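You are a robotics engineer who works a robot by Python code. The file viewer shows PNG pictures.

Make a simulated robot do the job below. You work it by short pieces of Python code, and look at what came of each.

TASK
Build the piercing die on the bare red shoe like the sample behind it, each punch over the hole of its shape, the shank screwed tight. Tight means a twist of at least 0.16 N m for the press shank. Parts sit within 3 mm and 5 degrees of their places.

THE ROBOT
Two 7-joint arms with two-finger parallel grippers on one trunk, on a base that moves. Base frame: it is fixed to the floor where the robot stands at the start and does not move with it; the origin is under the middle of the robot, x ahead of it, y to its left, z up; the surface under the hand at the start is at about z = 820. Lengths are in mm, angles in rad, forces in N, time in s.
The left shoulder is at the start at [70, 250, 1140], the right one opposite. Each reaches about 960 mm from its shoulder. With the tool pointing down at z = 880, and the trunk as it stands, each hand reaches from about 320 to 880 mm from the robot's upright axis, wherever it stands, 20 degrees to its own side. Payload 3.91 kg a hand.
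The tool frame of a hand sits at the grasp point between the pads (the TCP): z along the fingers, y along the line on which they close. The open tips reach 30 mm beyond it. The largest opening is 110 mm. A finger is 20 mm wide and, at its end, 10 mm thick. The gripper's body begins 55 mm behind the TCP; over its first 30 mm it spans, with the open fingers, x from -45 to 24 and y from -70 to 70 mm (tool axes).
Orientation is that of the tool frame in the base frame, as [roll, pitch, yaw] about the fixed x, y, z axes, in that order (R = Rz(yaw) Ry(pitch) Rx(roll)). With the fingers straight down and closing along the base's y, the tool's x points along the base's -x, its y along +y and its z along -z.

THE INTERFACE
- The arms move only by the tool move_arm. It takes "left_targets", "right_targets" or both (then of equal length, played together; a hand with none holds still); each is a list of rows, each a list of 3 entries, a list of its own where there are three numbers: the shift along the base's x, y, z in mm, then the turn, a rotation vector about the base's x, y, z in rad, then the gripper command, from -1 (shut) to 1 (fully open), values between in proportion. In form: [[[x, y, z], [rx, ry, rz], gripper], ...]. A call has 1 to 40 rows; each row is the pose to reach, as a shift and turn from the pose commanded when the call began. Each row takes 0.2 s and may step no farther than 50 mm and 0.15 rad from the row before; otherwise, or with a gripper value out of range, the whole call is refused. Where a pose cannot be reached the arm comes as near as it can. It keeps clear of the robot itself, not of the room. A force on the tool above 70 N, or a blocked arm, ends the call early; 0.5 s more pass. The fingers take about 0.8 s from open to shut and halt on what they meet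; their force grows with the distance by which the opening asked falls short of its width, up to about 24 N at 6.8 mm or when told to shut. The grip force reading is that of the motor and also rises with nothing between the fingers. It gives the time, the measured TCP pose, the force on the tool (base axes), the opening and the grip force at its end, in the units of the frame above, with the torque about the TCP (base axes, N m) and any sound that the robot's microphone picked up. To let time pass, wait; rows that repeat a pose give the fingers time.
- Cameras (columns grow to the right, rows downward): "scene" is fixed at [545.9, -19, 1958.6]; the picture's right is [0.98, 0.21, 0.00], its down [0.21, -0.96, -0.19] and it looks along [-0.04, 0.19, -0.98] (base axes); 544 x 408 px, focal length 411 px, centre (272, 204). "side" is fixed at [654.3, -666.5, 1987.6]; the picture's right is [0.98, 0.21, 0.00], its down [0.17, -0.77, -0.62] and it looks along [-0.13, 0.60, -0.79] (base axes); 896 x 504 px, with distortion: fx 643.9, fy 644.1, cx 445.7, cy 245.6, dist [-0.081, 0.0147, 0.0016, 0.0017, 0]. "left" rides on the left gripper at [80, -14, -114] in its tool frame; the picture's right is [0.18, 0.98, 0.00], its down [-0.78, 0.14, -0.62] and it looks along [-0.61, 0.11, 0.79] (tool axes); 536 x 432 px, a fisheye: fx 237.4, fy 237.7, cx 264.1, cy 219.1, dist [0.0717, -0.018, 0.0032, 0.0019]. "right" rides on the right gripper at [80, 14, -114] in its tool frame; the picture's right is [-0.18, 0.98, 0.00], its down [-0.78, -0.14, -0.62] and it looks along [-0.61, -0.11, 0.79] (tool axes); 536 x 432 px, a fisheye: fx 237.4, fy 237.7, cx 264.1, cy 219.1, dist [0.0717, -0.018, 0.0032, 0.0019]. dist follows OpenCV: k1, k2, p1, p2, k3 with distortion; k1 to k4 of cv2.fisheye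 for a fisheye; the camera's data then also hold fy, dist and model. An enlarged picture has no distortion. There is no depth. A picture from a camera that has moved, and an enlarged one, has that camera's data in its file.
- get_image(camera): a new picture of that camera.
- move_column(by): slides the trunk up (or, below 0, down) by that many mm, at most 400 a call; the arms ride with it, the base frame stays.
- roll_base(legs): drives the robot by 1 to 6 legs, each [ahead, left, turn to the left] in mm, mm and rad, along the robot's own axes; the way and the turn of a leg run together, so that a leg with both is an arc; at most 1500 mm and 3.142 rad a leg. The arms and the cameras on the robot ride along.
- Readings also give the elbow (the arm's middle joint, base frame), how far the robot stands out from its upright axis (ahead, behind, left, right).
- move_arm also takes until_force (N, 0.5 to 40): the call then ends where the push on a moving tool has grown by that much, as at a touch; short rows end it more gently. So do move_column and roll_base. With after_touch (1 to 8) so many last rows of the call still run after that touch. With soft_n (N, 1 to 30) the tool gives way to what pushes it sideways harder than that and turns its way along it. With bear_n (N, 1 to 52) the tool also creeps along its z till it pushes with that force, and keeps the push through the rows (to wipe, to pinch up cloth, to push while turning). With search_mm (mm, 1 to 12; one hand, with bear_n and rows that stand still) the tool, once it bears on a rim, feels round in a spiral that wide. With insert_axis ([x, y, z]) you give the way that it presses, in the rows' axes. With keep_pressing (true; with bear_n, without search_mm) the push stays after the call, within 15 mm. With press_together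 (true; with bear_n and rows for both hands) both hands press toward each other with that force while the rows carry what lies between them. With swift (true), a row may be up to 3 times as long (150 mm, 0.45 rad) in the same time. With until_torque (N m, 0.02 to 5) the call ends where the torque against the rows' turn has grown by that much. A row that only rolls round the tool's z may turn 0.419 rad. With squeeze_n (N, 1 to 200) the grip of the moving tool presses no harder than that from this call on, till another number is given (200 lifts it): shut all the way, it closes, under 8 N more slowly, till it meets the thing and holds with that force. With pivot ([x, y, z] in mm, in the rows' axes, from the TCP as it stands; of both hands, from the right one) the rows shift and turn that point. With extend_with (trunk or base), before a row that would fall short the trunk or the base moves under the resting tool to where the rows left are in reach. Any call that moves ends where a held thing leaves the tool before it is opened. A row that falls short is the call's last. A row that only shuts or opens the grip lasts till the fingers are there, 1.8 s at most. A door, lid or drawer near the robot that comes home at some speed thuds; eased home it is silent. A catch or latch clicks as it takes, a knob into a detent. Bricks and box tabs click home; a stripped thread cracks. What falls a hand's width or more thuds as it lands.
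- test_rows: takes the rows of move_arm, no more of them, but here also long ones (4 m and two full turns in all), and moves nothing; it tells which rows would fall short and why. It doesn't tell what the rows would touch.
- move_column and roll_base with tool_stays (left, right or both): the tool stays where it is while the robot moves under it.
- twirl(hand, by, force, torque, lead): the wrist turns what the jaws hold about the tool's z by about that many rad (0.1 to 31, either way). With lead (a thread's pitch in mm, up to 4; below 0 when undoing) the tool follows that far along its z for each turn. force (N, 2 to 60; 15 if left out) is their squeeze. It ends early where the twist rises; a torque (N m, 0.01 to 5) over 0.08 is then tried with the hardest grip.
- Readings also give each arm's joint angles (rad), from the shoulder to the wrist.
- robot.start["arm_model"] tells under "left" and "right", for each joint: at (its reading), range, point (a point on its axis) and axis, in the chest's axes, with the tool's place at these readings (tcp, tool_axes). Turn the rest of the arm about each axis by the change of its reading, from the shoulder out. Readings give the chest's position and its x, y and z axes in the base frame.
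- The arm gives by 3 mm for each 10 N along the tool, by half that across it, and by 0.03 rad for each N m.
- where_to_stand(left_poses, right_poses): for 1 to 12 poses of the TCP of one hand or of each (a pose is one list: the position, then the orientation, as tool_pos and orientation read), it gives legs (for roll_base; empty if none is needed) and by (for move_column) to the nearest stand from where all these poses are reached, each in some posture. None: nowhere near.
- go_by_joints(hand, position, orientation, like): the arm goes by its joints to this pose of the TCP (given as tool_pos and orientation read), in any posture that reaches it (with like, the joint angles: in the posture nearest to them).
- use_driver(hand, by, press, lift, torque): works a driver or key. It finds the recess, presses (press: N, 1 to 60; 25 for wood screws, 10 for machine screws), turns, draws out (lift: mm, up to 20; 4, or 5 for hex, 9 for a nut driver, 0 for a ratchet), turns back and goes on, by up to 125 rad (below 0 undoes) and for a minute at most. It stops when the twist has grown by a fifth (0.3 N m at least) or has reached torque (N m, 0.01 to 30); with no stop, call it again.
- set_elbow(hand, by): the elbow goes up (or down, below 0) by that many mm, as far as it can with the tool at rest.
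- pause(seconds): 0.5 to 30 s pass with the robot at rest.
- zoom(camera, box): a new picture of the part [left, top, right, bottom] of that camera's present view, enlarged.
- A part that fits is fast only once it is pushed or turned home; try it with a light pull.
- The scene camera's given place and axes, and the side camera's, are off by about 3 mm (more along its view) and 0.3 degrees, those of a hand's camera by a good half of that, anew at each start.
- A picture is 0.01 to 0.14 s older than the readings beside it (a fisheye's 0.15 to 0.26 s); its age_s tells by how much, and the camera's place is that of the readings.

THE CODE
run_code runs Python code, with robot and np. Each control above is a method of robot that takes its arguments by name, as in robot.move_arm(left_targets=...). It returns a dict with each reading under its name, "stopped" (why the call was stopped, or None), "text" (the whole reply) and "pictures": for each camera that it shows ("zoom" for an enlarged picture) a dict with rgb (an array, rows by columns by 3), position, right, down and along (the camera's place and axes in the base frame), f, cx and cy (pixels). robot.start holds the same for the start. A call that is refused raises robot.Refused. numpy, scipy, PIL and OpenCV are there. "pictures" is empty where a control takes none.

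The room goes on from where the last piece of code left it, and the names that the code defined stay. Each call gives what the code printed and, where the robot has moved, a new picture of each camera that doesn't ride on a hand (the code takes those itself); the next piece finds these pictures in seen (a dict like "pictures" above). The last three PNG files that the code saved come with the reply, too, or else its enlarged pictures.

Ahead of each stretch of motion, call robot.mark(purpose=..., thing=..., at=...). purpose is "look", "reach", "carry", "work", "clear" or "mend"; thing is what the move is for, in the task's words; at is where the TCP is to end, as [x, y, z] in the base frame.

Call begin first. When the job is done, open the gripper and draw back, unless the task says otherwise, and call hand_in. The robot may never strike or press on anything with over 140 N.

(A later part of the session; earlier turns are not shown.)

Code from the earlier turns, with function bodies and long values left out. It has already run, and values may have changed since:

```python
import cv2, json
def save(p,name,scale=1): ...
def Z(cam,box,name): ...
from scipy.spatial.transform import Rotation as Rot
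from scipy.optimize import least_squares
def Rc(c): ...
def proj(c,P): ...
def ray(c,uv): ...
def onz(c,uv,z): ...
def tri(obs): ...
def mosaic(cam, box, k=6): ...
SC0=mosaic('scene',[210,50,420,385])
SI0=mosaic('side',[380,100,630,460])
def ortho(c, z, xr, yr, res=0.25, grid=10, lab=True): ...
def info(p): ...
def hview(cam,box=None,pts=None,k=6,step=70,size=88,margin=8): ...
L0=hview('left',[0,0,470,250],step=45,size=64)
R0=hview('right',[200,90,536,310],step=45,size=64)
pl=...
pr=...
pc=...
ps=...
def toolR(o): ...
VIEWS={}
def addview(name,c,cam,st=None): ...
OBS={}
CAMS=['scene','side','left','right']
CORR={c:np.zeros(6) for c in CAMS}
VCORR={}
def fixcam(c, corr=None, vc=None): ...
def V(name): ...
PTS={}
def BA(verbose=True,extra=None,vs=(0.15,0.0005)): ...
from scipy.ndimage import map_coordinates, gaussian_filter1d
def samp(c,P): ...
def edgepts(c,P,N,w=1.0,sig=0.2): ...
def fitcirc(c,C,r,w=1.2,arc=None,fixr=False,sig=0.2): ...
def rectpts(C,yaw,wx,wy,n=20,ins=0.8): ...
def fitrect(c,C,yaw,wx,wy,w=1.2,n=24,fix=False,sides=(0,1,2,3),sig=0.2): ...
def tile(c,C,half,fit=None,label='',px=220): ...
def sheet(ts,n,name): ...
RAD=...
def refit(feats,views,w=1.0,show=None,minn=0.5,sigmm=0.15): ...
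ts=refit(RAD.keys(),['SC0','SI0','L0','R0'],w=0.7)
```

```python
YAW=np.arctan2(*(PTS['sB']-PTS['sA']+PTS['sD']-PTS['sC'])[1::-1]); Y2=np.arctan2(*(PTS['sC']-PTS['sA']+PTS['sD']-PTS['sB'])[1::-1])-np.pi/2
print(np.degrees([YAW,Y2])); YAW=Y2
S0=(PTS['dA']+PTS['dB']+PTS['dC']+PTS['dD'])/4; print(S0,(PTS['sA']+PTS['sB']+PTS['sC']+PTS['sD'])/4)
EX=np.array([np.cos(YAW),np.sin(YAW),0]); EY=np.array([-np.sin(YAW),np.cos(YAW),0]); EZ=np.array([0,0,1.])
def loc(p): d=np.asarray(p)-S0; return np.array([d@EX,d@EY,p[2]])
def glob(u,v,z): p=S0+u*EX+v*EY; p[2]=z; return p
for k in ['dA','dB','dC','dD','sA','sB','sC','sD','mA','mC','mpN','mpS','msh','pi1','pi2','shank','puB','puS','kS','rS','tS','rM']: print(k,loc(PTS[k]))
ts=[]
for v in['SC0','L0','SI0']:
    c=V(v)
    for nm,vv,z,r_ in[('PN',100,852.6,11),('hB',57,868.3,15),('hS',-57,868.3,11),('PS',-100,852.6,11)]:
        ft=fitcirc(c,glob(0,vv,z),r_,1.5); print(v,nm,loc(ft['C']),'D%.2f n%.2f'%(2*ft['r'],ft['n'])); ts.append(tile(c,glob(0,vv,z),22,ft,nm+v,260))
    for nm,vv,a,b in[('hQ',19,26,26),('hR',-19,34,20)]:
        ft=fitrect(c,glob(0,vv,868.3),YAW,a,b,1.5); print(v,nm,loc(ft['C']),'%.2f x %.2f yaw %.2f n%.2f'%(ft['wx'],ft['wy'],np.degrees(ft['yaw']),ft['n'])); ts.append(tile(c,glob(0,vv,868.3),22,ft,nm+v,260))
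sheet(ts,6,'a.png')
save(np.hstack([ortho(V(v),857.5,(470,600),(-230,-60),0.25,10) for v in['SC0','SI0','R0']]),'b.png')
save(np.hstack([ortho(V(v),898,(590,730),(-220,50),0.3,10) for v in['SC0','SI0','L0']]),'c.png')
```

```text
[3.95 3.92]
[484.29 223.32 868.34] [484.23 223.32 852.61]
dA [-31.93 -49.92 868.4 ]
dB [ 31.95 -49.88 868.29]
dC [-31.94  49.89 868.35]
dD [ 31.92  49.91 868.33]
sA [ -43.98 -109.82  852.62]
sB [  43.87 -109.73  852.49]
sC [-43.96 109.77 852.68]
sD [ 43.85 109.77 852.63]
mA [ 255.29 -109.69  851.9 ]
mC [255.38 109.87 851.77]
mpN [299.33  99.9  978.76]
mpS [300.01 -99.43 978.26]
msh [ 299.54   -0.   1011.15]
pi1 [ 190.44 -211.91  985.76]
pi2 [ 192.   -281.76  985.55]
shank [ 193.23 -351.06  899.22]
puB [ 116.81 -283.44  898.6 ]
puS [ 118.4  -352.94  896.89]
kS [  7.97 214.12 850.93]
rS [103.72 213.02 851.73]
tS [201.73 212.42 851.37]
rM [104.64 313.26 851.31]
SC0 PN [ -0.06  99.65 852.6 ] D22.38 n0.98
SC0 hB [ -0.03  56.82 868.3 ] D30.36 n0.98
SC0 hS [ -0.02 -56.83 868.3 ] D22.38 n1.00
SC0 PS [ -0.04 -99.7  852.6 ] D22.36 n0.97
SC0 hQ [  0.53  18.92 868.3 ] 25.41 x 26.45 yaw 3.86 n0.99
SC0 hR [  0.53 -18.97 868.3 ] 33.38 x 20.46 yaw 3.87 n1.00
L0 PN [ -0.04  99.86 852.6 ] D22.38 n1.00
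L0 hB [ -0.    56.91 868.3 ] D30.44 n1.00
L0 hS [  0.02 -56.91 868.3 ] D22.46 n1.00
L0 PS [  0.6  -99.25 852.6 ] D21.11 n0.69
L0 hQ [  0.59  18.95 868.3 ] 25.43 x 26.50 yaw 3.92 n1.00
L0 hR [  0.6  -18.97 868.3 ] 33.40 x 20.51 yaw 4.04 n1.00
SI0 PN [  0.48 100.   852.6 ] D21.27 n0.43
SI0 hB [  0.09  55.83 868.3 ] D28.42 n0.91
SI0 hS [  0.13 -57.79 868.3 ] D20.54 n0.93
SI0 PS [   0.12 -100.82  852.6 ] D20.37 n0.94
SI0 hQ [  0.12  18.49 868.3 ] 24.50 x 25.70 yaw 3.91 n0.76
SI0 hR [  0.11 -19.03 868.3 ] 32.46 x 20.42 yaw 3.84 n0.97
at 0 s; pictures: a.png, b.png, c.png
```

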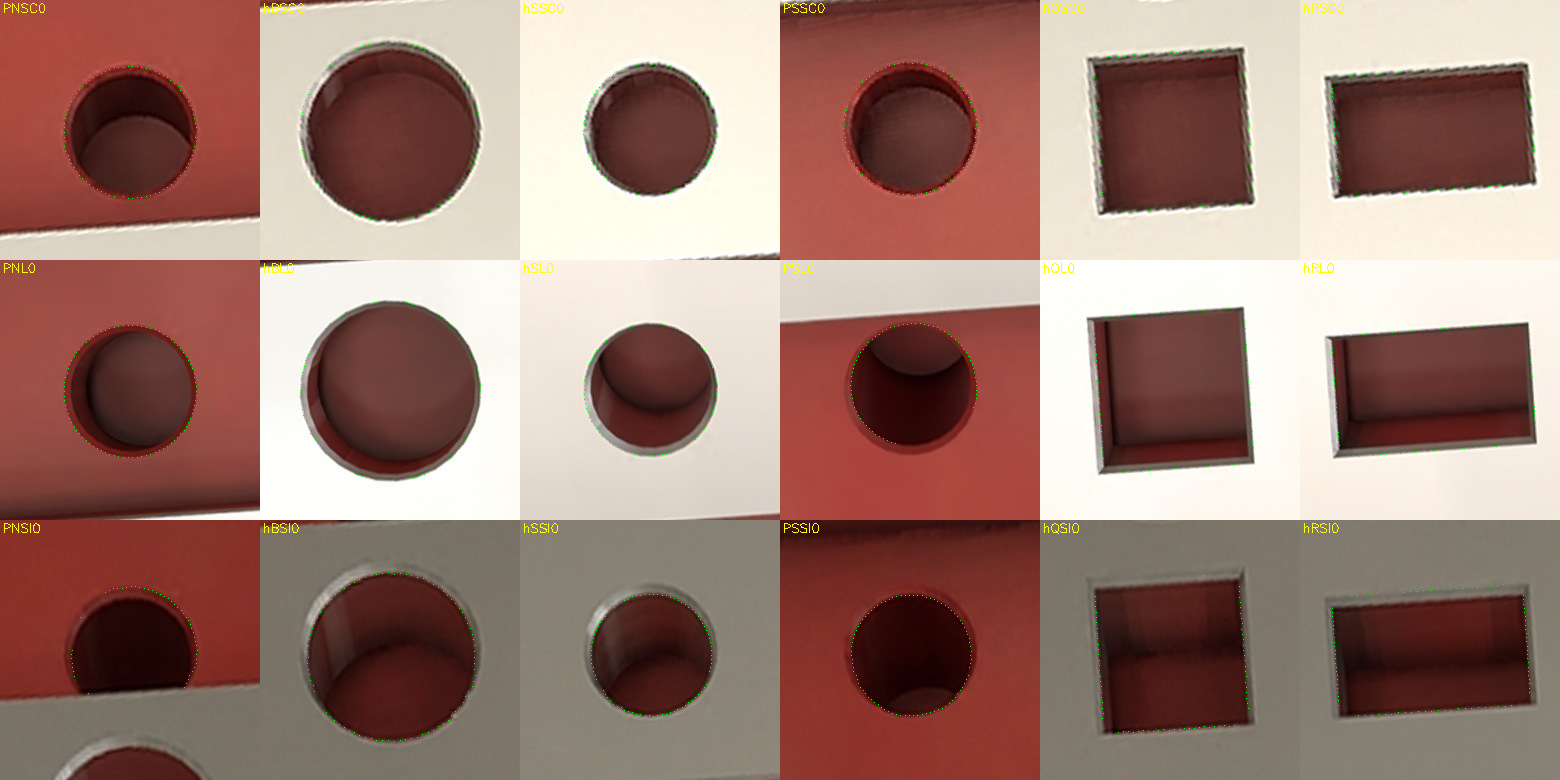

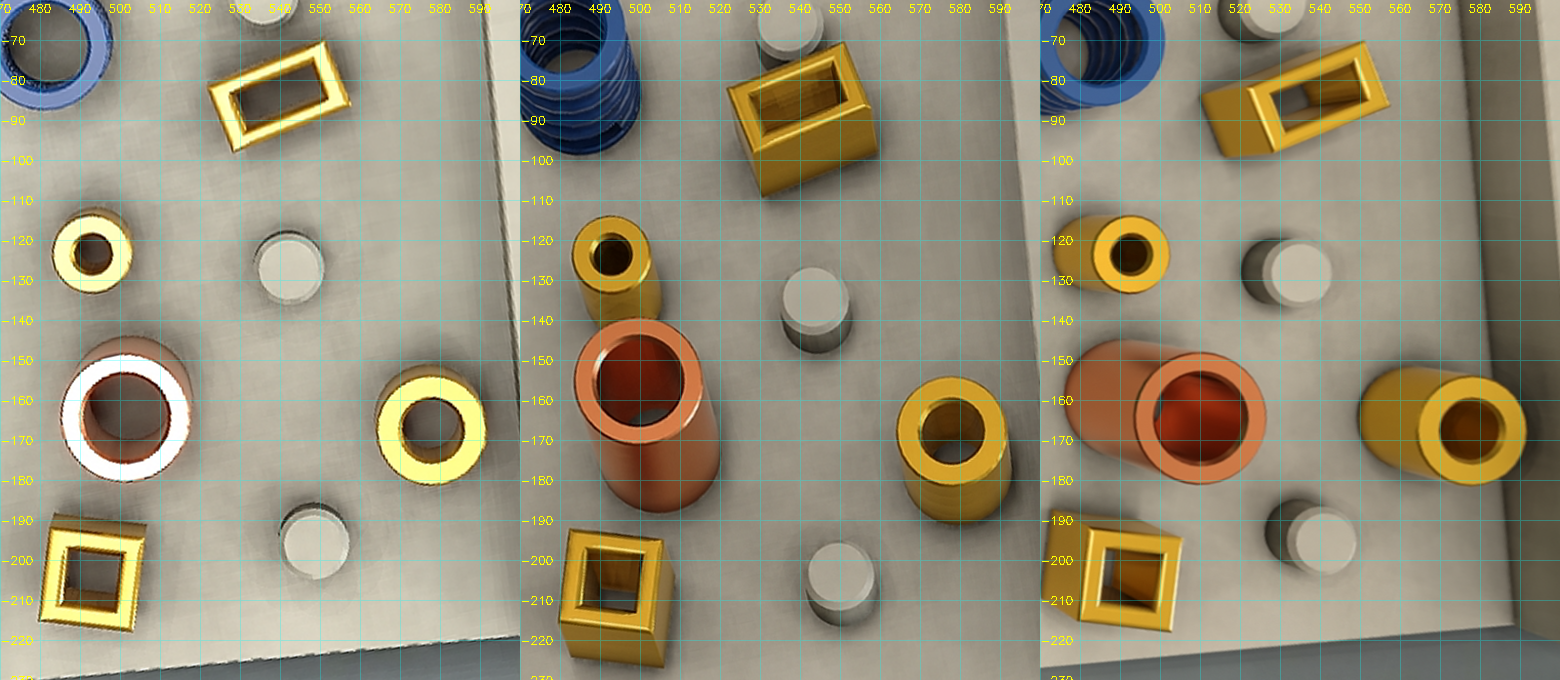

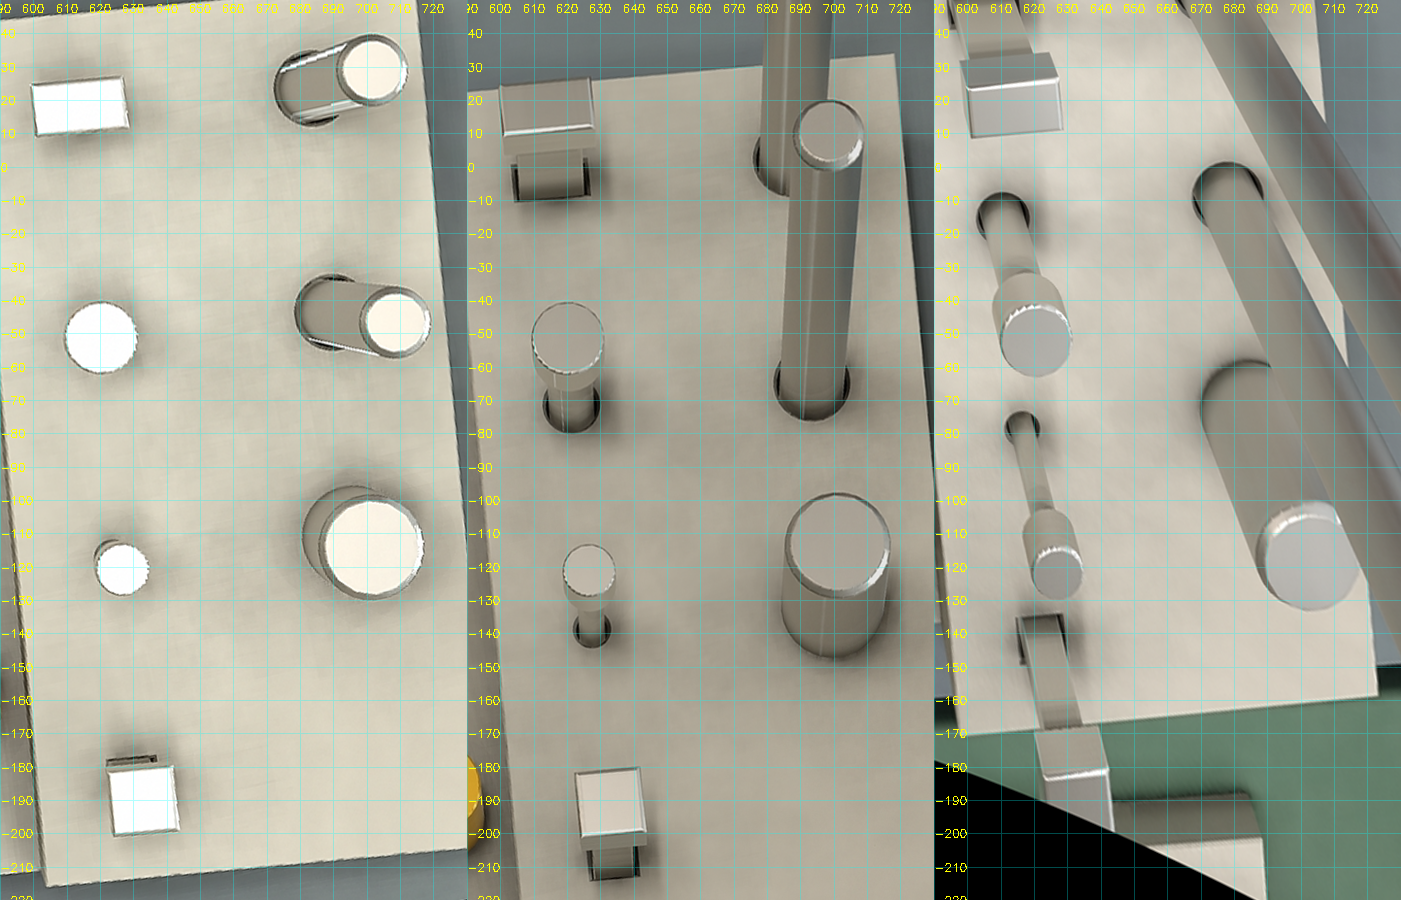

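```python
def extra(P):
    d=lambda a,b:np.linalg.norm(P[a]-P[b])
    return np.array([d('sA','sC')-220,d('sB','sD')-220,d('sA','sB')-88,d('sC','sD')-88,d('dA','dC')-100,d('dB','dD')-100,d('sA','mA')-300,d('sC','mC')-300,
       P['sA'][2]-P['mA'][2],P['sC'][2]-P['mC'][2],P['sA'][2]-P['sC'][2]])/np.array([.1]*8+[.3]*3)
for k in list(OBS):
    if k[0]=='L0' and k[1] in('pg3','pg2','dieB','puS','shank','pi2','sp1','sp2','puB'): del OBS[k]
r=BA(extra=extra)
def upd():
    global S0,YAW,EX,EY
    YAW=np.arctan2(*(PTS['sC']-PTS['sA']+PTS['sD']-PTS['sB'])[1::-1])-np.pi/2
    S0=(PTS['dA']+PTS['dB']+PTS['dC']+PTS['dD'])/4
    EX=np.array([np.cos(YAW),np.sin(YAW),0]); EY=np.array([-np.sin(YAW),np.cos(YAW),0]); print('S0',S0,np.degrees(YAW))
upd()
for k,v in PTS.items(): print(k,v,loc(v))
save(ortho(V('L0'),850,(420,830),(400,680),0.3,10),'a.png')
save(ortho(V('SI0'),850,(420,830),(400,680),0.3,10),'b.png')
save(ortho(V('SC0'),850,(420,830),(400,680),0.3,10),'c.png')
```

```text
scene [-2.27 -0.25 -5.56] [-0.2   0.08  0.19]
side [-0.06  0.53 -2.03] [0.05 0.1  0.04]
left [-0.32 -0.65  4.83] [ 0.09 -0.06  0.06]
right [ 0.78  0.52 -1.12] [ 0.07  0.07 -0.12]
L0 rms mm 0.37 worst mpN 1.25 [ 0.01 -0.   -0.02] [ 0.04 -0.11  0.1 ]
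R0 rms mm 0.38 worst mpN 0.77 [0.   0.01 0.01] [-0.02 -0.06 -0.16]
SC0 rms mm 0.25 worst mpN 0.70  
SI0 rms mm 0.24 worst mpN 0.71  
S0 [485.12 223.76 866.83] 3.9249105593334765
bu1 [531.72  10.63 872.83] [  31.9  -215.82  872.83]
bu2 [ 502.88 -162.8   872.07] [  -8.75 -386.88  872.07]
dA [456.62 171.68 866.85] [-32.   -50.01 866.85]
dB [520.49 176.08 866.84] [ 32.02 -49.99 866.84]
dC [449.76 271.45 866.79] [-32.01  49.99 866.79]
dD [513.61 275.85 866.84] [ 31.99  50.01 866.84]
dieB [ 579.07 -167.99  856.39] [  66.91 -397.27  856.39]
dieS [ 493.76 -123.8   855.98] [ -15.17 -347.34  855.98]
kS [478.43 438.48 849.23] [  8.02 214.67 849.23]
mA [747.96 131.59 850.82] [ 255.91 -109.95  850.82]
mC [732.93 351.03 850.84] [255.94 110.   850.84]
mpN [777.42 344.12 977.93] [299.85 100.07 977.93]
mpS [791.8  144.89 977.64] [300.56 -99.68 977.64]
msh [ 784.51  244.39 1010.28] [ 300.1     0.08 1010.28]
pg1 [537.12 -58.98 841.62] [  32.53 -285.64  841.62]
pg2 [ 543.72 -128.85  840.54] [  34.32 -355.8   840.54]
pg3 [ 550.2  -198.73  841.86] [  36.01 -425.96  841.86]
pi1 [689.94  24.95 984.83] [ 190.73 -212.36  984.83]
pi2 [696.19 -45.15 986.  ] [ 192.16 -282.73  986.  ]
puB [621.42 -51.55 897.26] [ 117.14 -284.    897.26]
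puS [ 627.78 -121.11  896.13] [ 118.72 -353.83  896.13]
rM [568.36 544.25 849.8 ] [104.98 314.04 849.8 ]
rS [574.27 443.94 850.15] [104.01 213.56 850.15]
sA [448.69 111.01 850.94] [ -44.06 -110.    850.94]
sB [536.51 117.06 851.02] [  43.96 -109.97  851.02]
sC [433.64 330.51 850.95] [-44.05 110.02 850.95]
sD [521.44 336.54 851.07] [ 43.96 110.02 851.07]
shank [ 702.73 -114.05  899.02] [ 193.97 -351.91  899.02]
sp1 [459.96 -15.77 863.87] [ -41.49 -237.25  863.87]
sp2 [482.14 -71.42 863.92] [ -23.18 -294.29  863.92]
tS [672.32 450.04 849.96] [202.25 212.93 849.96]
at 0 s; pictures: a.png, b.png, c.png
```

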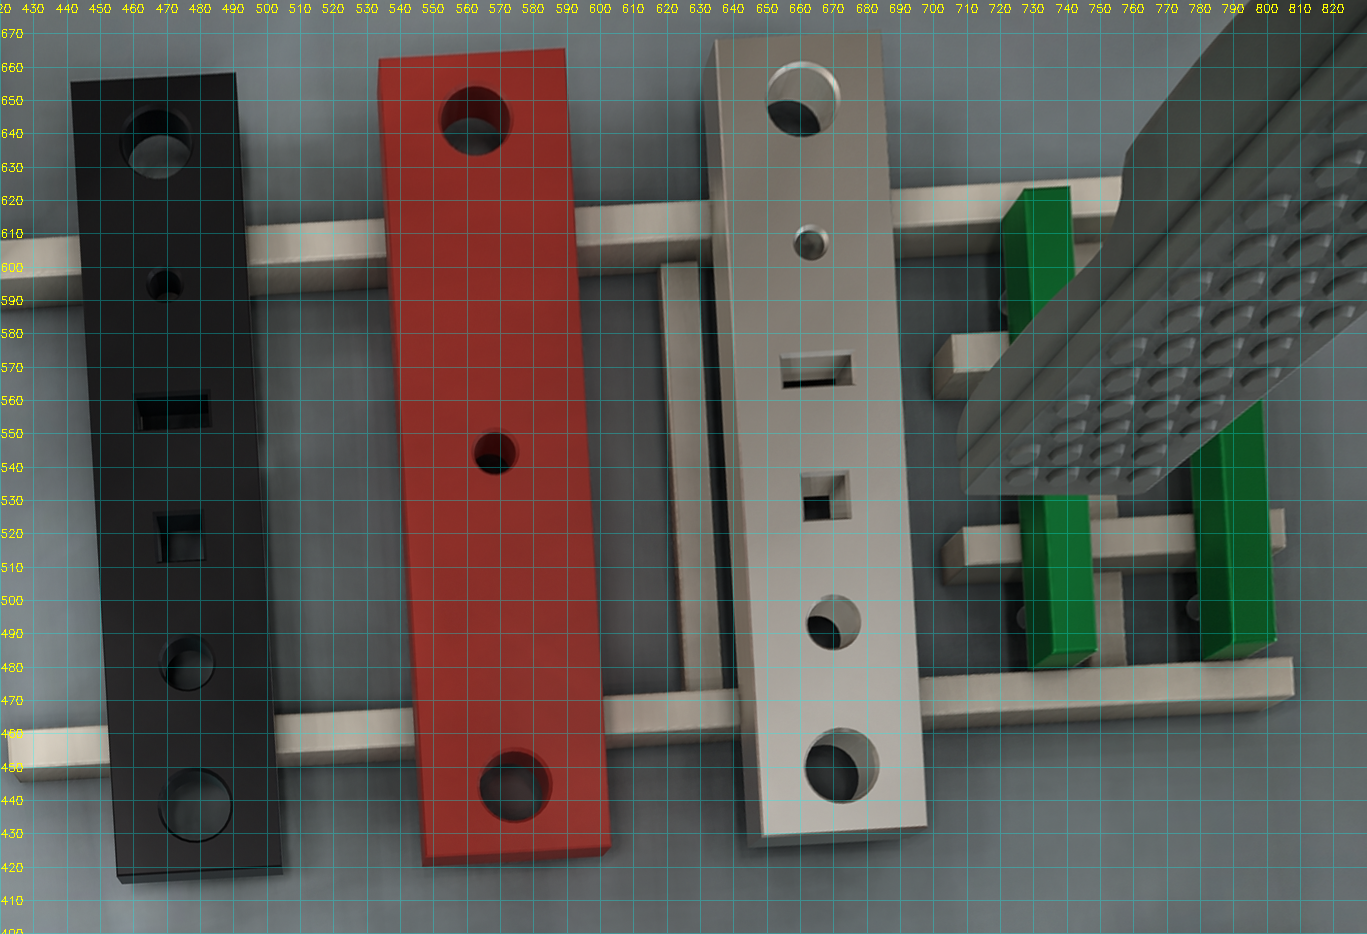

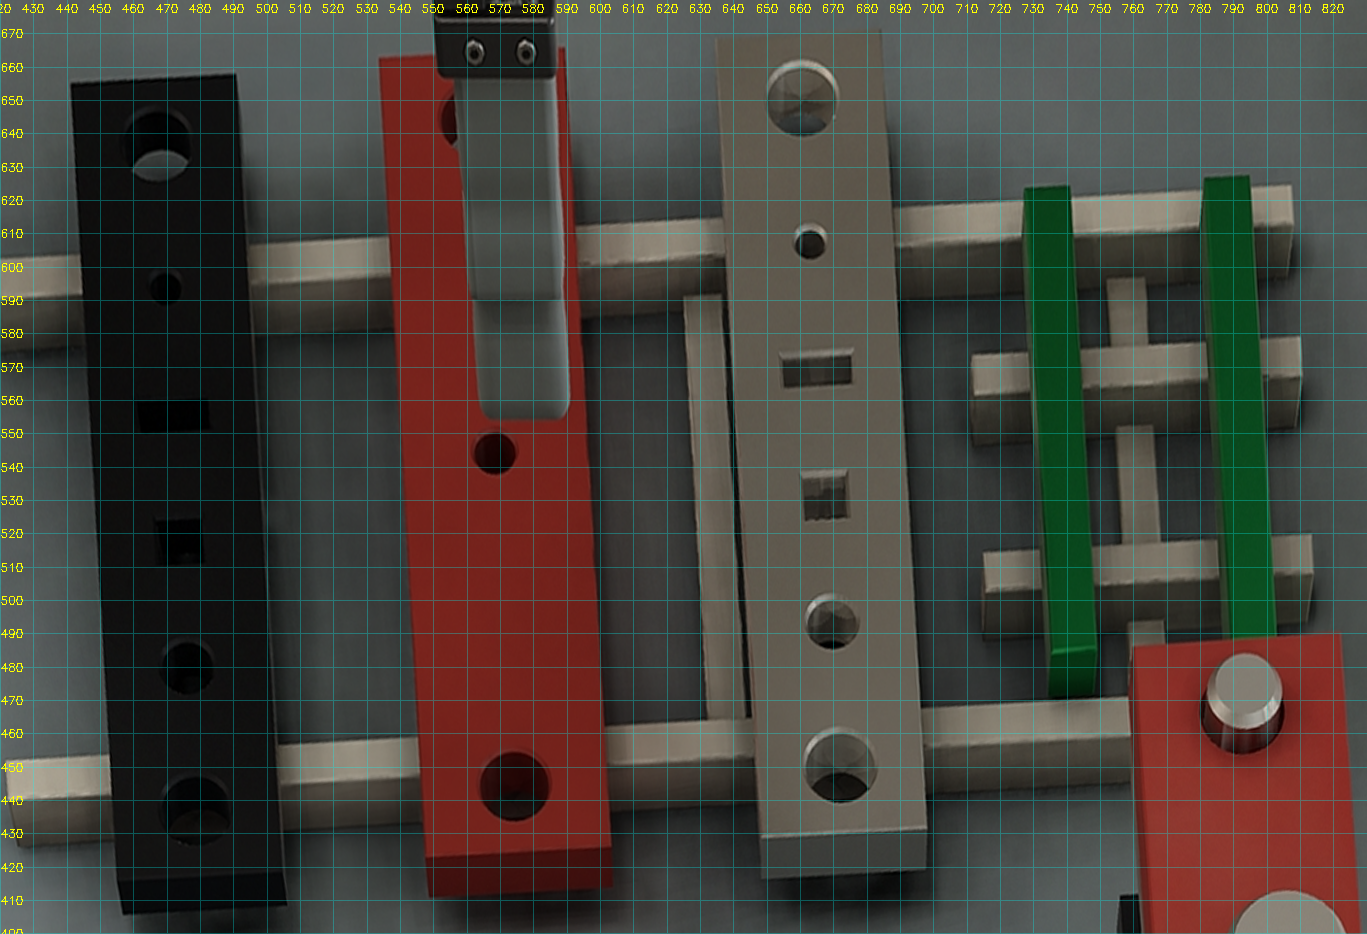

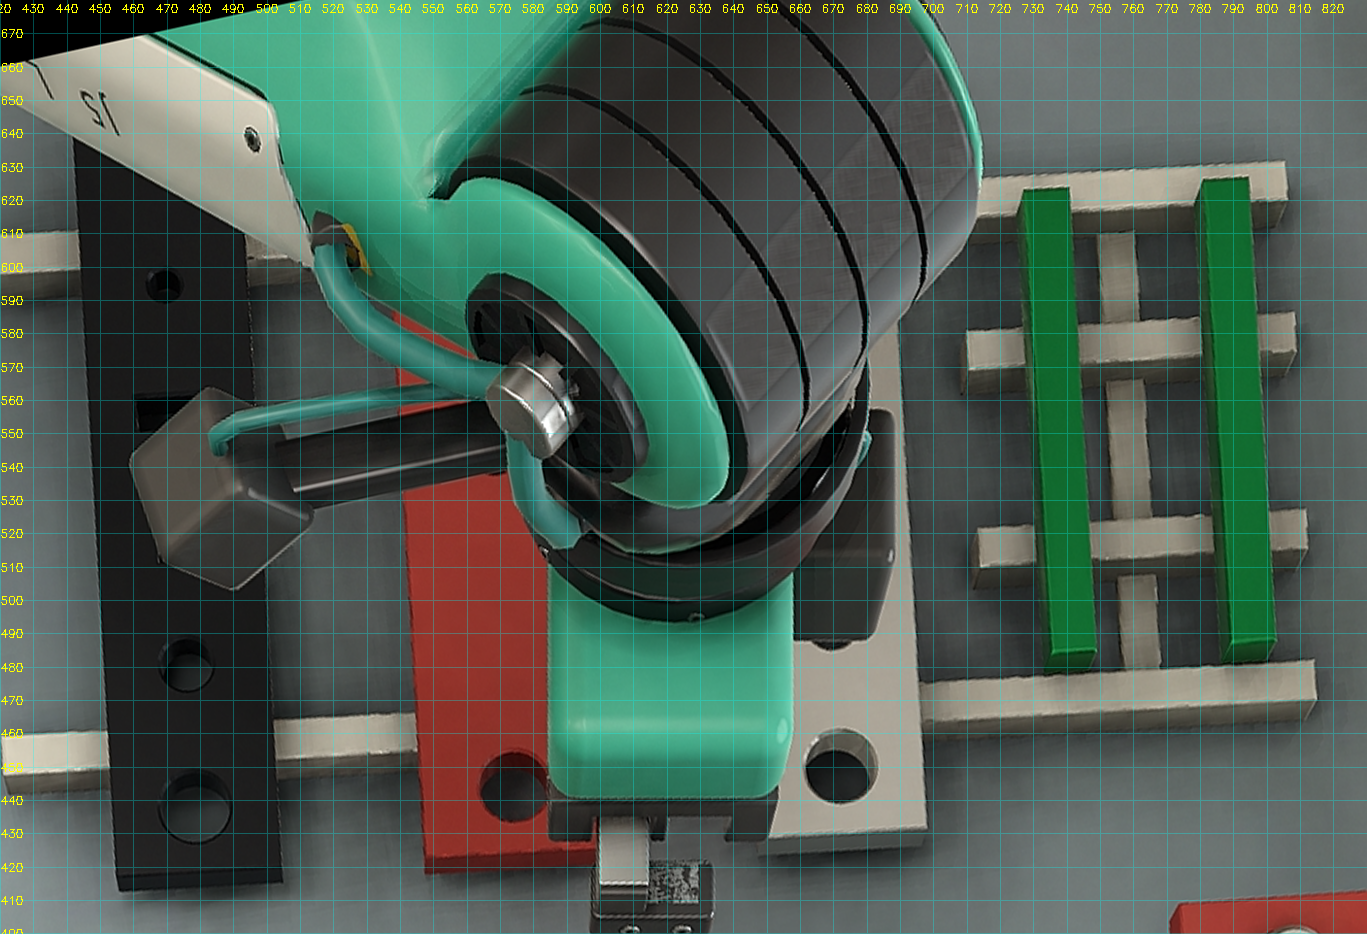

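```python
def plane_view(c,O,A,B,ar,br,res=0.2,grid=10):
    a=np.arange(ar[0],ar[1],res); b=np.arange(br[1],br[0],-res); X,Y=np.meshgrid(a,b)
    uv=proj(c,np.asarray(O)+X[...,None]*np.asarray(A)+Y[...,None]*np.asarray(B)).astype(np.float32)
    im=cv2.remap(np.asarray(c['rgb']),uv[...,0],uv[...,1],cv2.INTER_CUBIC); 
    if not grid: return im
    ov=im.copy()
    gx=np.arange(np.ceil(ar[0]/grid)*grid,ar[1],grid); gy=np.arange(np.ceil(br[0]/grid)*grid,br[1],grid)
    for x in gx: u=int(round((x-ar[0])/res)); cv2.line(ov,(u,0),(u,im.shape[0]),(0,255,255),1)
    for y in gy: v=int(round((br[1]-y)/res)); cv2.line(ov,(0,v),(im.shape[1],v),(0,255,255),1)
    im=cv2.addWeighted(ov,0.3,im,0.7,0)
    for x in gx: u=int(round((x-ar[0])/res)); cv2.putText(im,str(int(x)),(u-10,12),0,0.38,(255,255,0),1)
    for y in gy: v=int(round((br[1]-y)/res)); cv2.putText(im,str(int(y)),(0,v+4),0,0.38,(255,255,0),1)
    return im
a=plane_view(V('SI0'),glob(300,-120,0),EX,EZ,(-70,70),(810,1040),0.25)
b=plane_view(V('R0'),glob(275,0,0),EY,EZ,(-40,140),(810,1040),0.25)
save(np.hstack([a,b]),'a.png')
save(np.hstack([plane_view(V(v),glob(300,0,881),EX,EY,(-70,20),(-130,130),0.25) for v in('SC0','SI0','L0','R0')]),'b.png')
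c=V('R0'); c2=V('L0')
a=plane_view(c,c['tp']+c['tR']@[10,0,0],c['tR'][:,1],-c['tR'][:,2],(40,90),(-45,40),0.1,5)
b=plane_view(c,c['tp']+c['tR']@[0,55,0],c['tR'][:,0],-c['tR'][:,2],(-25,25),(-45,40),0.1,5)
d=plane_view(c2,c2['tp']+c2['tR']@[0,55,0],c2['tR'][:,0],-c2['tR'][:,2],(-25,25),(-45,40),0.1,5)
save(np.hstack([a,b,d]),'c.png')
```

```text
at 0 s; pictures: a.png, b.png, c.png
```

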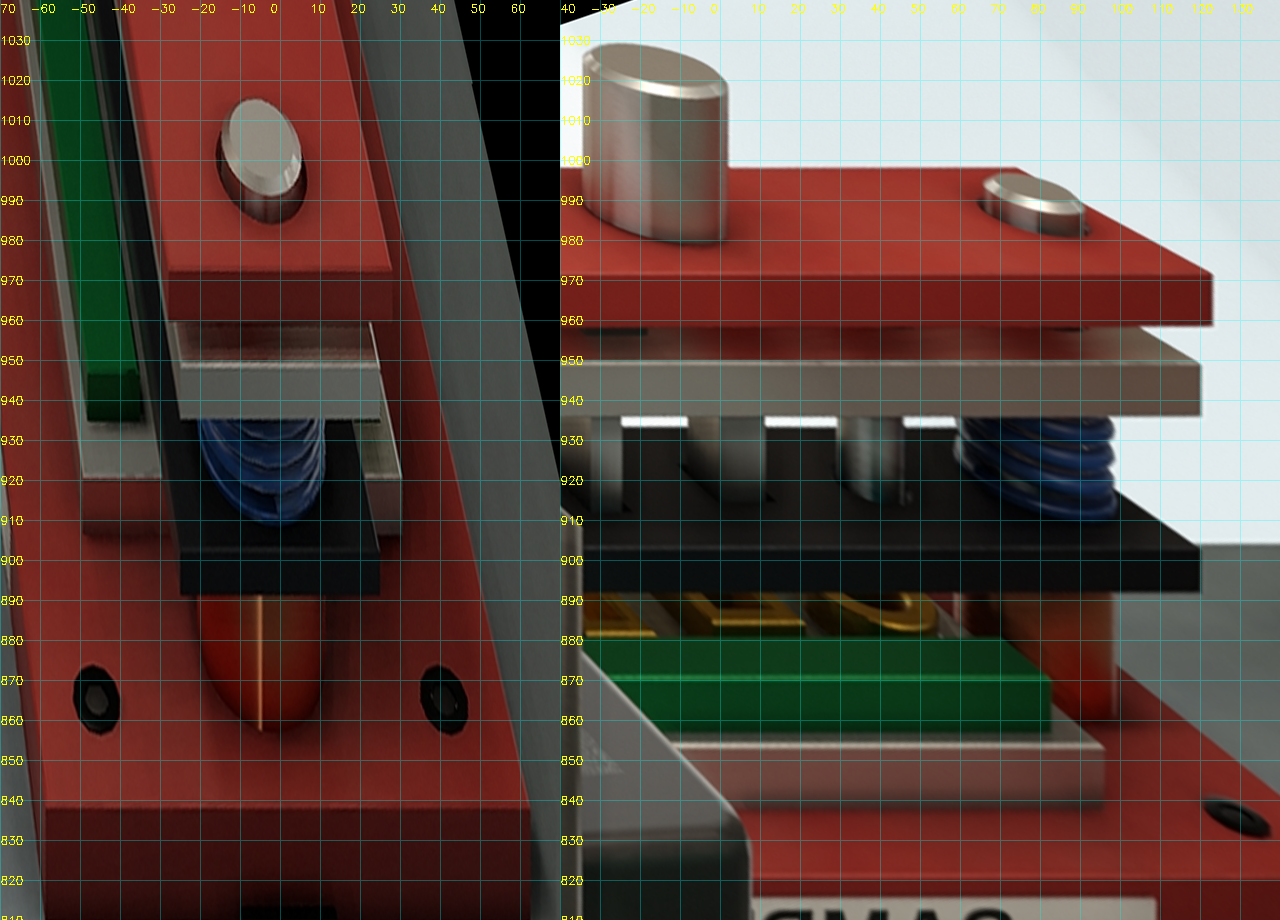

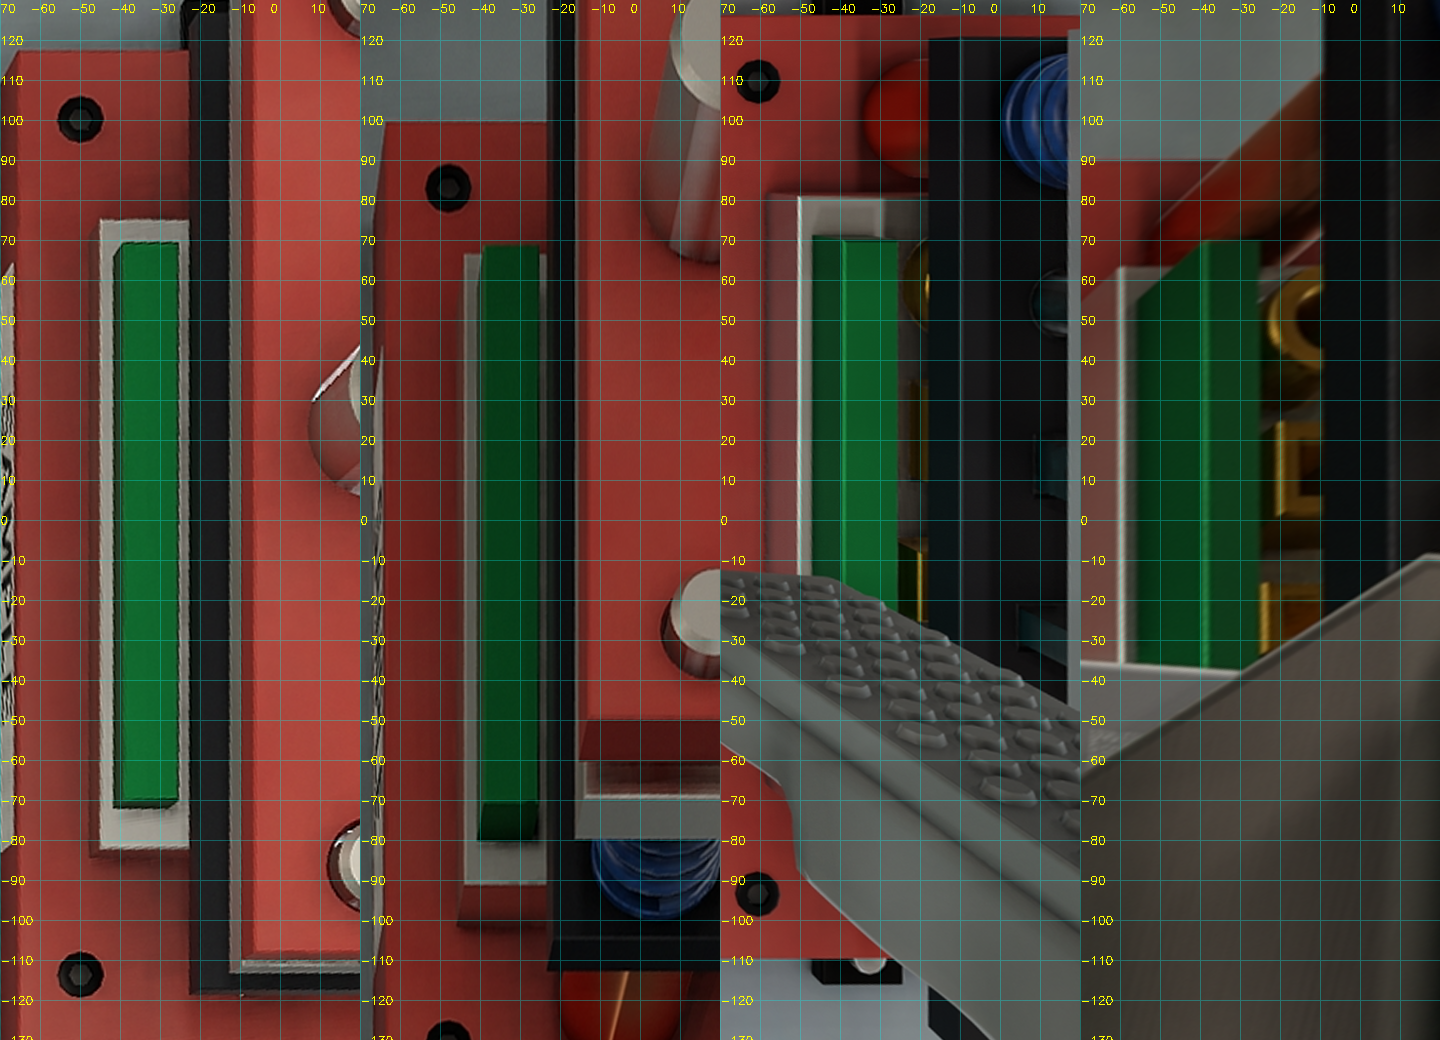

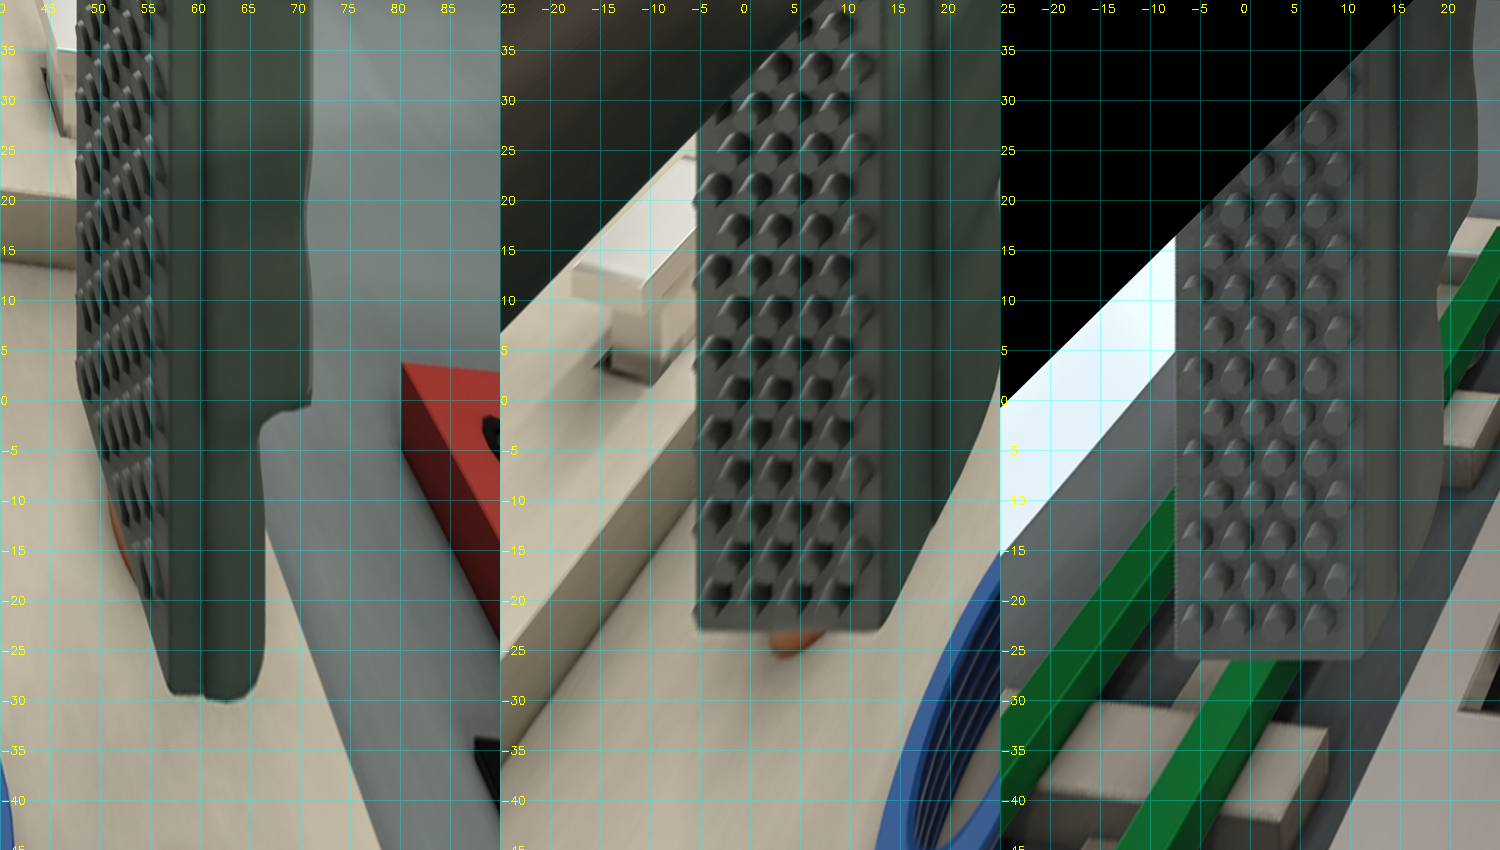

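```python
L=robot.get_image(camera='left')['pictures']['left']; L['cam']='left'
S=robot.start['pictures']['side']; S['cam']='side'
print(tri([(L,(484,229)),(S,(571,47))]))
for uv in [(484,229),(440,155),(520,180),(430,195),(530,330)]: print(ray(L,uv), onz(L,uv,0),onz(L,uv,820))
for uv in [(571,47),(563,110),(577,0),(595,0)]: print(onz(S,uv,0),onz(S,uv,820),onz(S,uv,1200))
ts=[]
PART={}
for nm,C,yaw,a,b,vs in[('dieR',[540,-84,856],21,32,18,['SC0','SI0','R0']),('dieQ',[493.8,-205,856],-6,24,24,['SC0','SI0','R0']),
   ('rail1',[738,554.3,850],3.3,14,140,['SC0','SI0']),('rail2',[791.7,557.3,850],3.3,14,140,['SC0','SI0']),
   ('black',[473,538,848],3.3,50,240,['L0','SI0']),('red',[568.4,544.2,850],3.3,56,240,['L0','SI0']),('steel',[666.5,550,850],3.3,50,240,['L0','SI0']),
   ('puR',[615,18,897],4,28,16,['SC0','SI0']),('puQ',[634,-191,897],4,20,20,['SC0','SI0'])]:
    for v in vs:
        ft=fitrect(V(v),C,np.radians(yaw),a,b,1.5); print(nm,v,ft['C'],'%.2f x %.2f yaw %.2f n%.2f'%(ft['wx'],ft['wy'],np.degrees(ft['yaw']),ft['n']))
        if b<50: ts.append(tile(V(v),np.array(C,float),24,ft,nm+v,260))
sheet(ts,5,'a.png')
Z('side',[520,0,700,120],'b.png')
```

```text
(array([676.01, 840.31, 963.69]), array([7.48, 7.48]))
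[ 0.27  0.83 -0.48] [1216.94 2500.28    0.  ] [ 755.41 1075.51  820.  ]
[ 0.14  0.68 -0.72] [ 753.77 1517.66    0.  ] [596.52 738.42 820.  ]
[ 0.06  0.87 -0.49] [ 667.62 2549.48    0.  ] [ 566.96 1092.39  820.  ]
[ 0.28  0.69 -0.67] [1045.2  1615.04    0.  ] [696.49 771.82 820.  ]
[ 0.38  0.92 -0.13] [4272.91 9458.3     0.  ] [1803.77 3462.48  820.  ]
[ 693.   2283.63    0.  ] [ 677.04 1066.53  820.  ] [ 669.64  502.51 1200.  ]
[ 699.82 1765.57    0.  ] [681.04 762.2  820.  ] [ 672.34  297.22 1200.  ]
[ 687.47 2752.97    0.  ] [ 673.78 1342.24  820.  ] [ 667.44  688.49 1200.  ]
[ 788.52 2777.09    0.  ] [ 733.15 1356.41  820.  ] [ 707.48  698.05 1200.  ]
dieR SC0 [540.43 -84.23 856.  ] 29.93 x 16.02 yaw 21.81 n0.96
dieR SI0 [540.71 -84.13 856.  ] 31.38 x 17.06 yaw 21.88 n0.90
dieR R0 [540.55 -84.24 856.  ] 30.86 x 17.95 yaw 21.65 n0.89
dieQ SC0 [ 493.05 -205.11  856.  ] 22.80 x 22.23 yaw -6.90 n0.97
dieQ SI0 [ 493.63 -205.27  856.  ] 24.17 x 23.17 yaw -6.95 n0.91
dieQ R0 [ 493.35 -205.65  856.  ] 22.52 x 23.35 yaw -6.78 n0.95
rail1 SC0 [737.97 554.15 850.  ] 13.36 x 139.16 yaw 3.64 n0.82
rail1 SI0 [737.77 554.39 850.  ] 13.42 x 139.55 yaw 3.31 n0.75
rail2 SC0 [791.66 557.21 850.  ] 12.97 x 139.23 yaw 3.45 n0.86
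rail2 SI0 [791.69 557.2  850.  ] 13.48 x 140.00 yaw 3.36 n0.69
black L0 [472.48 538.78 848.  ] 49.90 x 239.92 yaw 3.32 n0.99
black SI0 [472.51 538.87 848.  ] 49.78 x 240.13 yaw 3.33 n0.95
red L0 [567.83 544.24 850.  ] 57.13 x 239.99 yaw 3.34 n1.00
red SI0 [568.37 544.35 850.  ] 56.02 x 240.16 yaw 3.32 n0.83
steel L0 [666.18 550.27 850.  ] 49.88 x 239.05 yaw 3.37 n0.75
steel SI0 [665.91 549.77 850.  ] 50.81 x 240.00 yaw 3.33 n0.70
puR SC0 [615.01  18.18 897.  ] 27.28 x 14.49 yaw 5.51 n0.90
puR SI0 [614.94  17.89 897.  ] 28.29 x 14.49 yaw 5.75 n0.94
puQ SC0 [ 634.35 -190.46  897.  ] 19.29 x 18.32 yaw 5.59 n0.98
puQ SI0 [ 634.25 -191.26  897.  ] 19.25 x 18.37 yaw 5.82 n1.00
at 0 s; pictures: a.png, b.png
```

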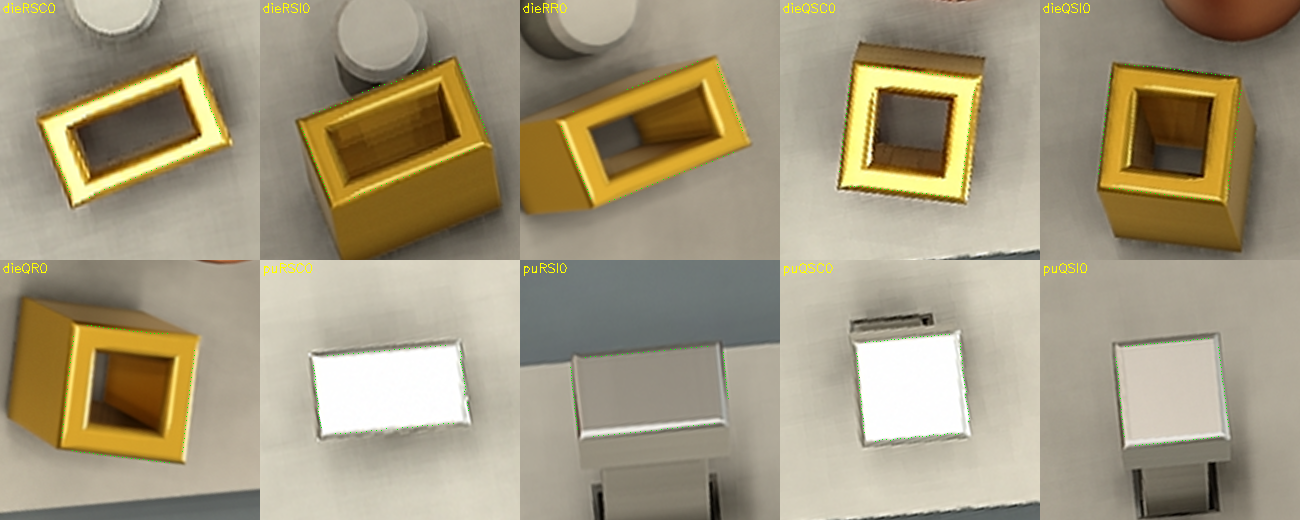

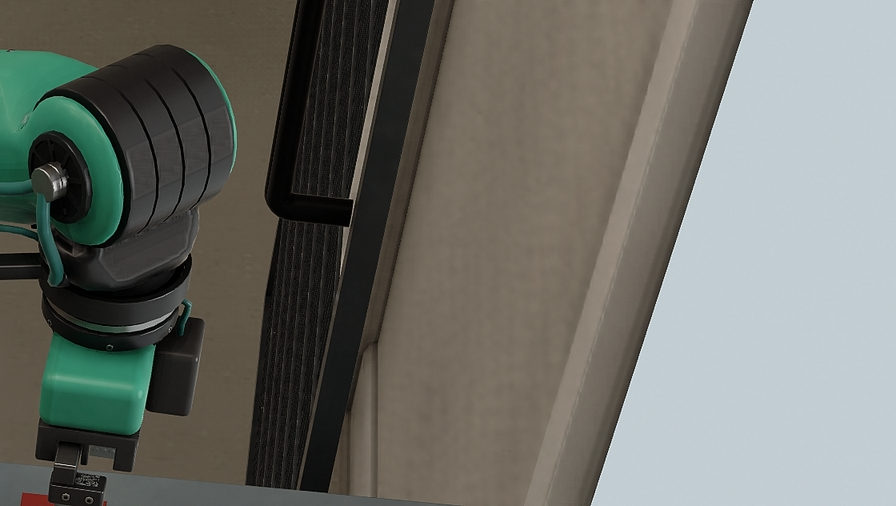

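```python
ST=dict(robot.start)
def Rd(psi): return Rot.from_euler('xyz',[np.pi,0,np.radians(psi)]).as_matrix()
def pos(h): return np.array(ST[h+'_tool_pos'],float)
def ori(h): return toolR(ST[h+'_orientation'])
def psi_of(R): return np.degrees(np.arctan2(R[1,0],R[0,0]))
GW={'left':110.,'right':110.}      # commanded opening
PSI={'left':180.,'right':180.}     # unwrapped heading of tool x
def W(p,psi=None,w=None,b=25,tilt=None): return dict(p=np.array(p,float),psi=psi,w=w,b=b,tilt=tilt)
def dense(h,wps):
    R0=ori(h); ps=psi_of(R0); ps+=360*np.round((PSI[h]-ps)/360)
    t0=Rot.from_matrix(R0@Rd(ps).T).as_rotvec()
    K=[np.r_[pos(h),ps,t0[:2],GW[h]]]
    for w in wps:
        K.append(np.r_[w['p'],np.nan if w['psi'] is None else w['psi'],(np.nan,np.nan) if w['tilt'] is None else w['tilt'],np.nan if w['w'] is None else w['w']])
    K=np.array(K)
    if np.isnan(K[-1,4]): K[-1,4:6]=0
    s=np.r_[0,np.cumsum(np.linalg.norm(np.diff(K[:,:3],axis=0),axis=1)+1e-3)]
    for j in range(3,7):
        ok=~np.isnan(K[:,j]); K[:,j]=np.interp(s,s[ok],K[ok,j])
    P=[K[0]]
    for i in range(1,len(K)-1):
        la,lb=s[i]-s[i-1],s[i+1]-s[i]; b=wps[i-1]['b']
        a=K[i]+(K[i-1]-K[i])*min(b/la,.5); c=K[i]+(K[i+1]-K[i])*min(b/lb,.5)
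        for t in np.linspace(0,1,12): P.append((1-t)**2*a+2*t*(1-t)*K[i]+t*t*c)
    P.append(K[-1]); return np.array(P),R0
def cost(P,v,wv):
    d=np.diff(P,axis=0); return np.r_[0,np.cumsum(np.maximum.reduce([np.linalg.norm(d[:,:3],axis=1)/v,np.abs(np.radians(d[:,3]))/wv,np.abs(d[:,6])/30.,np.full(len(d),1e-6)]))]
def ease(n,ramp=2):
    i=np.arange(n); w=np.minimum(1,np.minimum((i+1)/(ramp+1),(n-i)/(ramp+1.5))); return np.cumsum(w)/w.sum(),w.sum()
def mkrows(paths,v=42,wv=0.135,hold=0):
    D={h:dense(h,p) for h,p in paths.items()}; C={h:cost(D[h][0],v,wv) for h in D}
    n=1
    while ease(n)[1]<max(c[-1] for c in C.values()) and n<200: n+=1
    if n>1 or max(c[-1] for c in C.values())>0.1: n=max(n,2)
    e=ease(n)[0]; out={}; end={}
    for h,(P,R0) in D.items():
        Q=np.stack([np.interp(e*C[h][-1],C[h],P[:,j]) for j in range(7)],1); rows=[]
        for q in Q:
            R=Rot.from_rotvec([q[4],q[5],0]).as_matrix()@Rd(q[3])
            rows.append([[float(x) for x in q[:3]-P[0,:3]],[float(x) for x in Rot.from_matrix(R@R0.T).as_rotvec()],float(np.clip(q[6]/55-1,-1,1))])
        out[h+'_targets']=rows+[rows[-1]]*hold; end[h]=Q[-1]
    return out,end
def status(r,hs=('left','right')):
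    ST.update({k:v for k,v in r.items() if k!='pictures'})
    for h in hs:
        R=ori(h); ps=psi_of(R); PSI[h]=ps+360*np.round((PSI[h]-ps)/360); tl=Rot.from_matrix(R@Rd(ps).T).as_rotvec()
        print('t%.1f'%r['t'],h,pos(h),'psi %.2f'%PSI[h],'tilt',np.round(tl[:2]*1000,1),'F',r[h+'_wrist_force'],'T',r[h+'_torque'],'w',r[h+'_grip_width'],'gf',r[h+'_finger_force'],'j7 %.2f'%r[h+'_joint angles'][6])
    if r.get('stopped'): print('STOPPED:',r['stopped'])
    for l in r['text'].splitlines():
        if not any(l.startswith(k) for k in('t:','left_','right_','trunk travel','robot x','stands out','chest ')): print('  >',l)
def go(v=42,wv=0.135,hold=0,kw={},**paths):
    rows,end=mkrows(paths,v,wv,hold); r=robot.move_arm(**rows,**kw)
    for h in paths:
        GW[h]=end[h][6]
        if not r.get('stopped'): PSI[h]=end[h][3]
    status(r,list(paths)); return r
def test(**paths):
    rows,end=mkrows(paths); print(len(list(rows.values())[0]),'rows'); r=robot.test_rows(**rows); print(r['text']); return r
YD=np.degrees(YAW)
pathR=[W([560,-165,985],180,44,40),W([579.1,-168,925],180,44)]
pathL=[W([720,535,1010],None,None,50),W([737.9,554.3,915],273.33,32)]
test(right=pathR,left=pathL)
rows,_=mkrows(dict(right=pathR,left=pathL)); print(np.array([r_[0]+r_[1]+[r_[2]] for r_ in rows['left_targets']]))
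def P6(p,psi): return [float(x) for x in p]+[float(np.pi),0.,float(np.radians(psi))]
print(robot.where_to_stand(left_poses=[P6([792,557,868],273),P6(glob(-32,0,900),274),P6(glob(0,0,1030),94),P6([666,550,868],93),P6([472,539,868],273)],right_poses=[P6(glob(0,100,1100),94),P6([690,25,1100],94),P6([493,-205,879],83),P6(glob(0,57,898),184)])['text'])
```

```text
15 rows
every row is in reach
[[   4.54    6.85   -4.46    0.     -0.      0.04    0.96]
 [  13.62   20.54  -13.37    0.     -0.      0.13    0.89]
 [  27.24   41.07  -26.74    0.     -0.      0.26    0.78]
 [  40.87   61.61  -40.12    0.     -0.      0.38    0.67]
 [  54.49   82.15  -53.49    0.     -0.      0.51    0.55]
 [  68.11  102.68  -66.86    0.     -0.      0.64    0.44]
 [  81.73  123.22  -80.23    0.     -0.      0.77    0.33]
 [  95.35  143.75  -93.6     0.     -0.      0.9     0.22]
 [ 108.55  163.54 -107.65    0.     -0.      1.02    0.11]
 [ 119.61  179.55 -125.13    0.     -0.      1.15   -0.  ]
 [ 128.26  191.32 -146.46    0.     -0.      1.28   -0.12]
 [ 134.47  198.79 -171.68    0.     -0.      1.41   -0.23]
 [ 138.84  203.49 -194.84    0.     -0.      1.52   -0.32]
 [ 141.75  206.63 -210.28    0.     -0.      1.59   -0.39]
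 [ 143.2   208.2  -218.      0.     -0.      1.63   -0.42]]
legs: [[75.0, 75.0, 0.0]]
by: 0.0
at 0 s; pictures: scene, side
```

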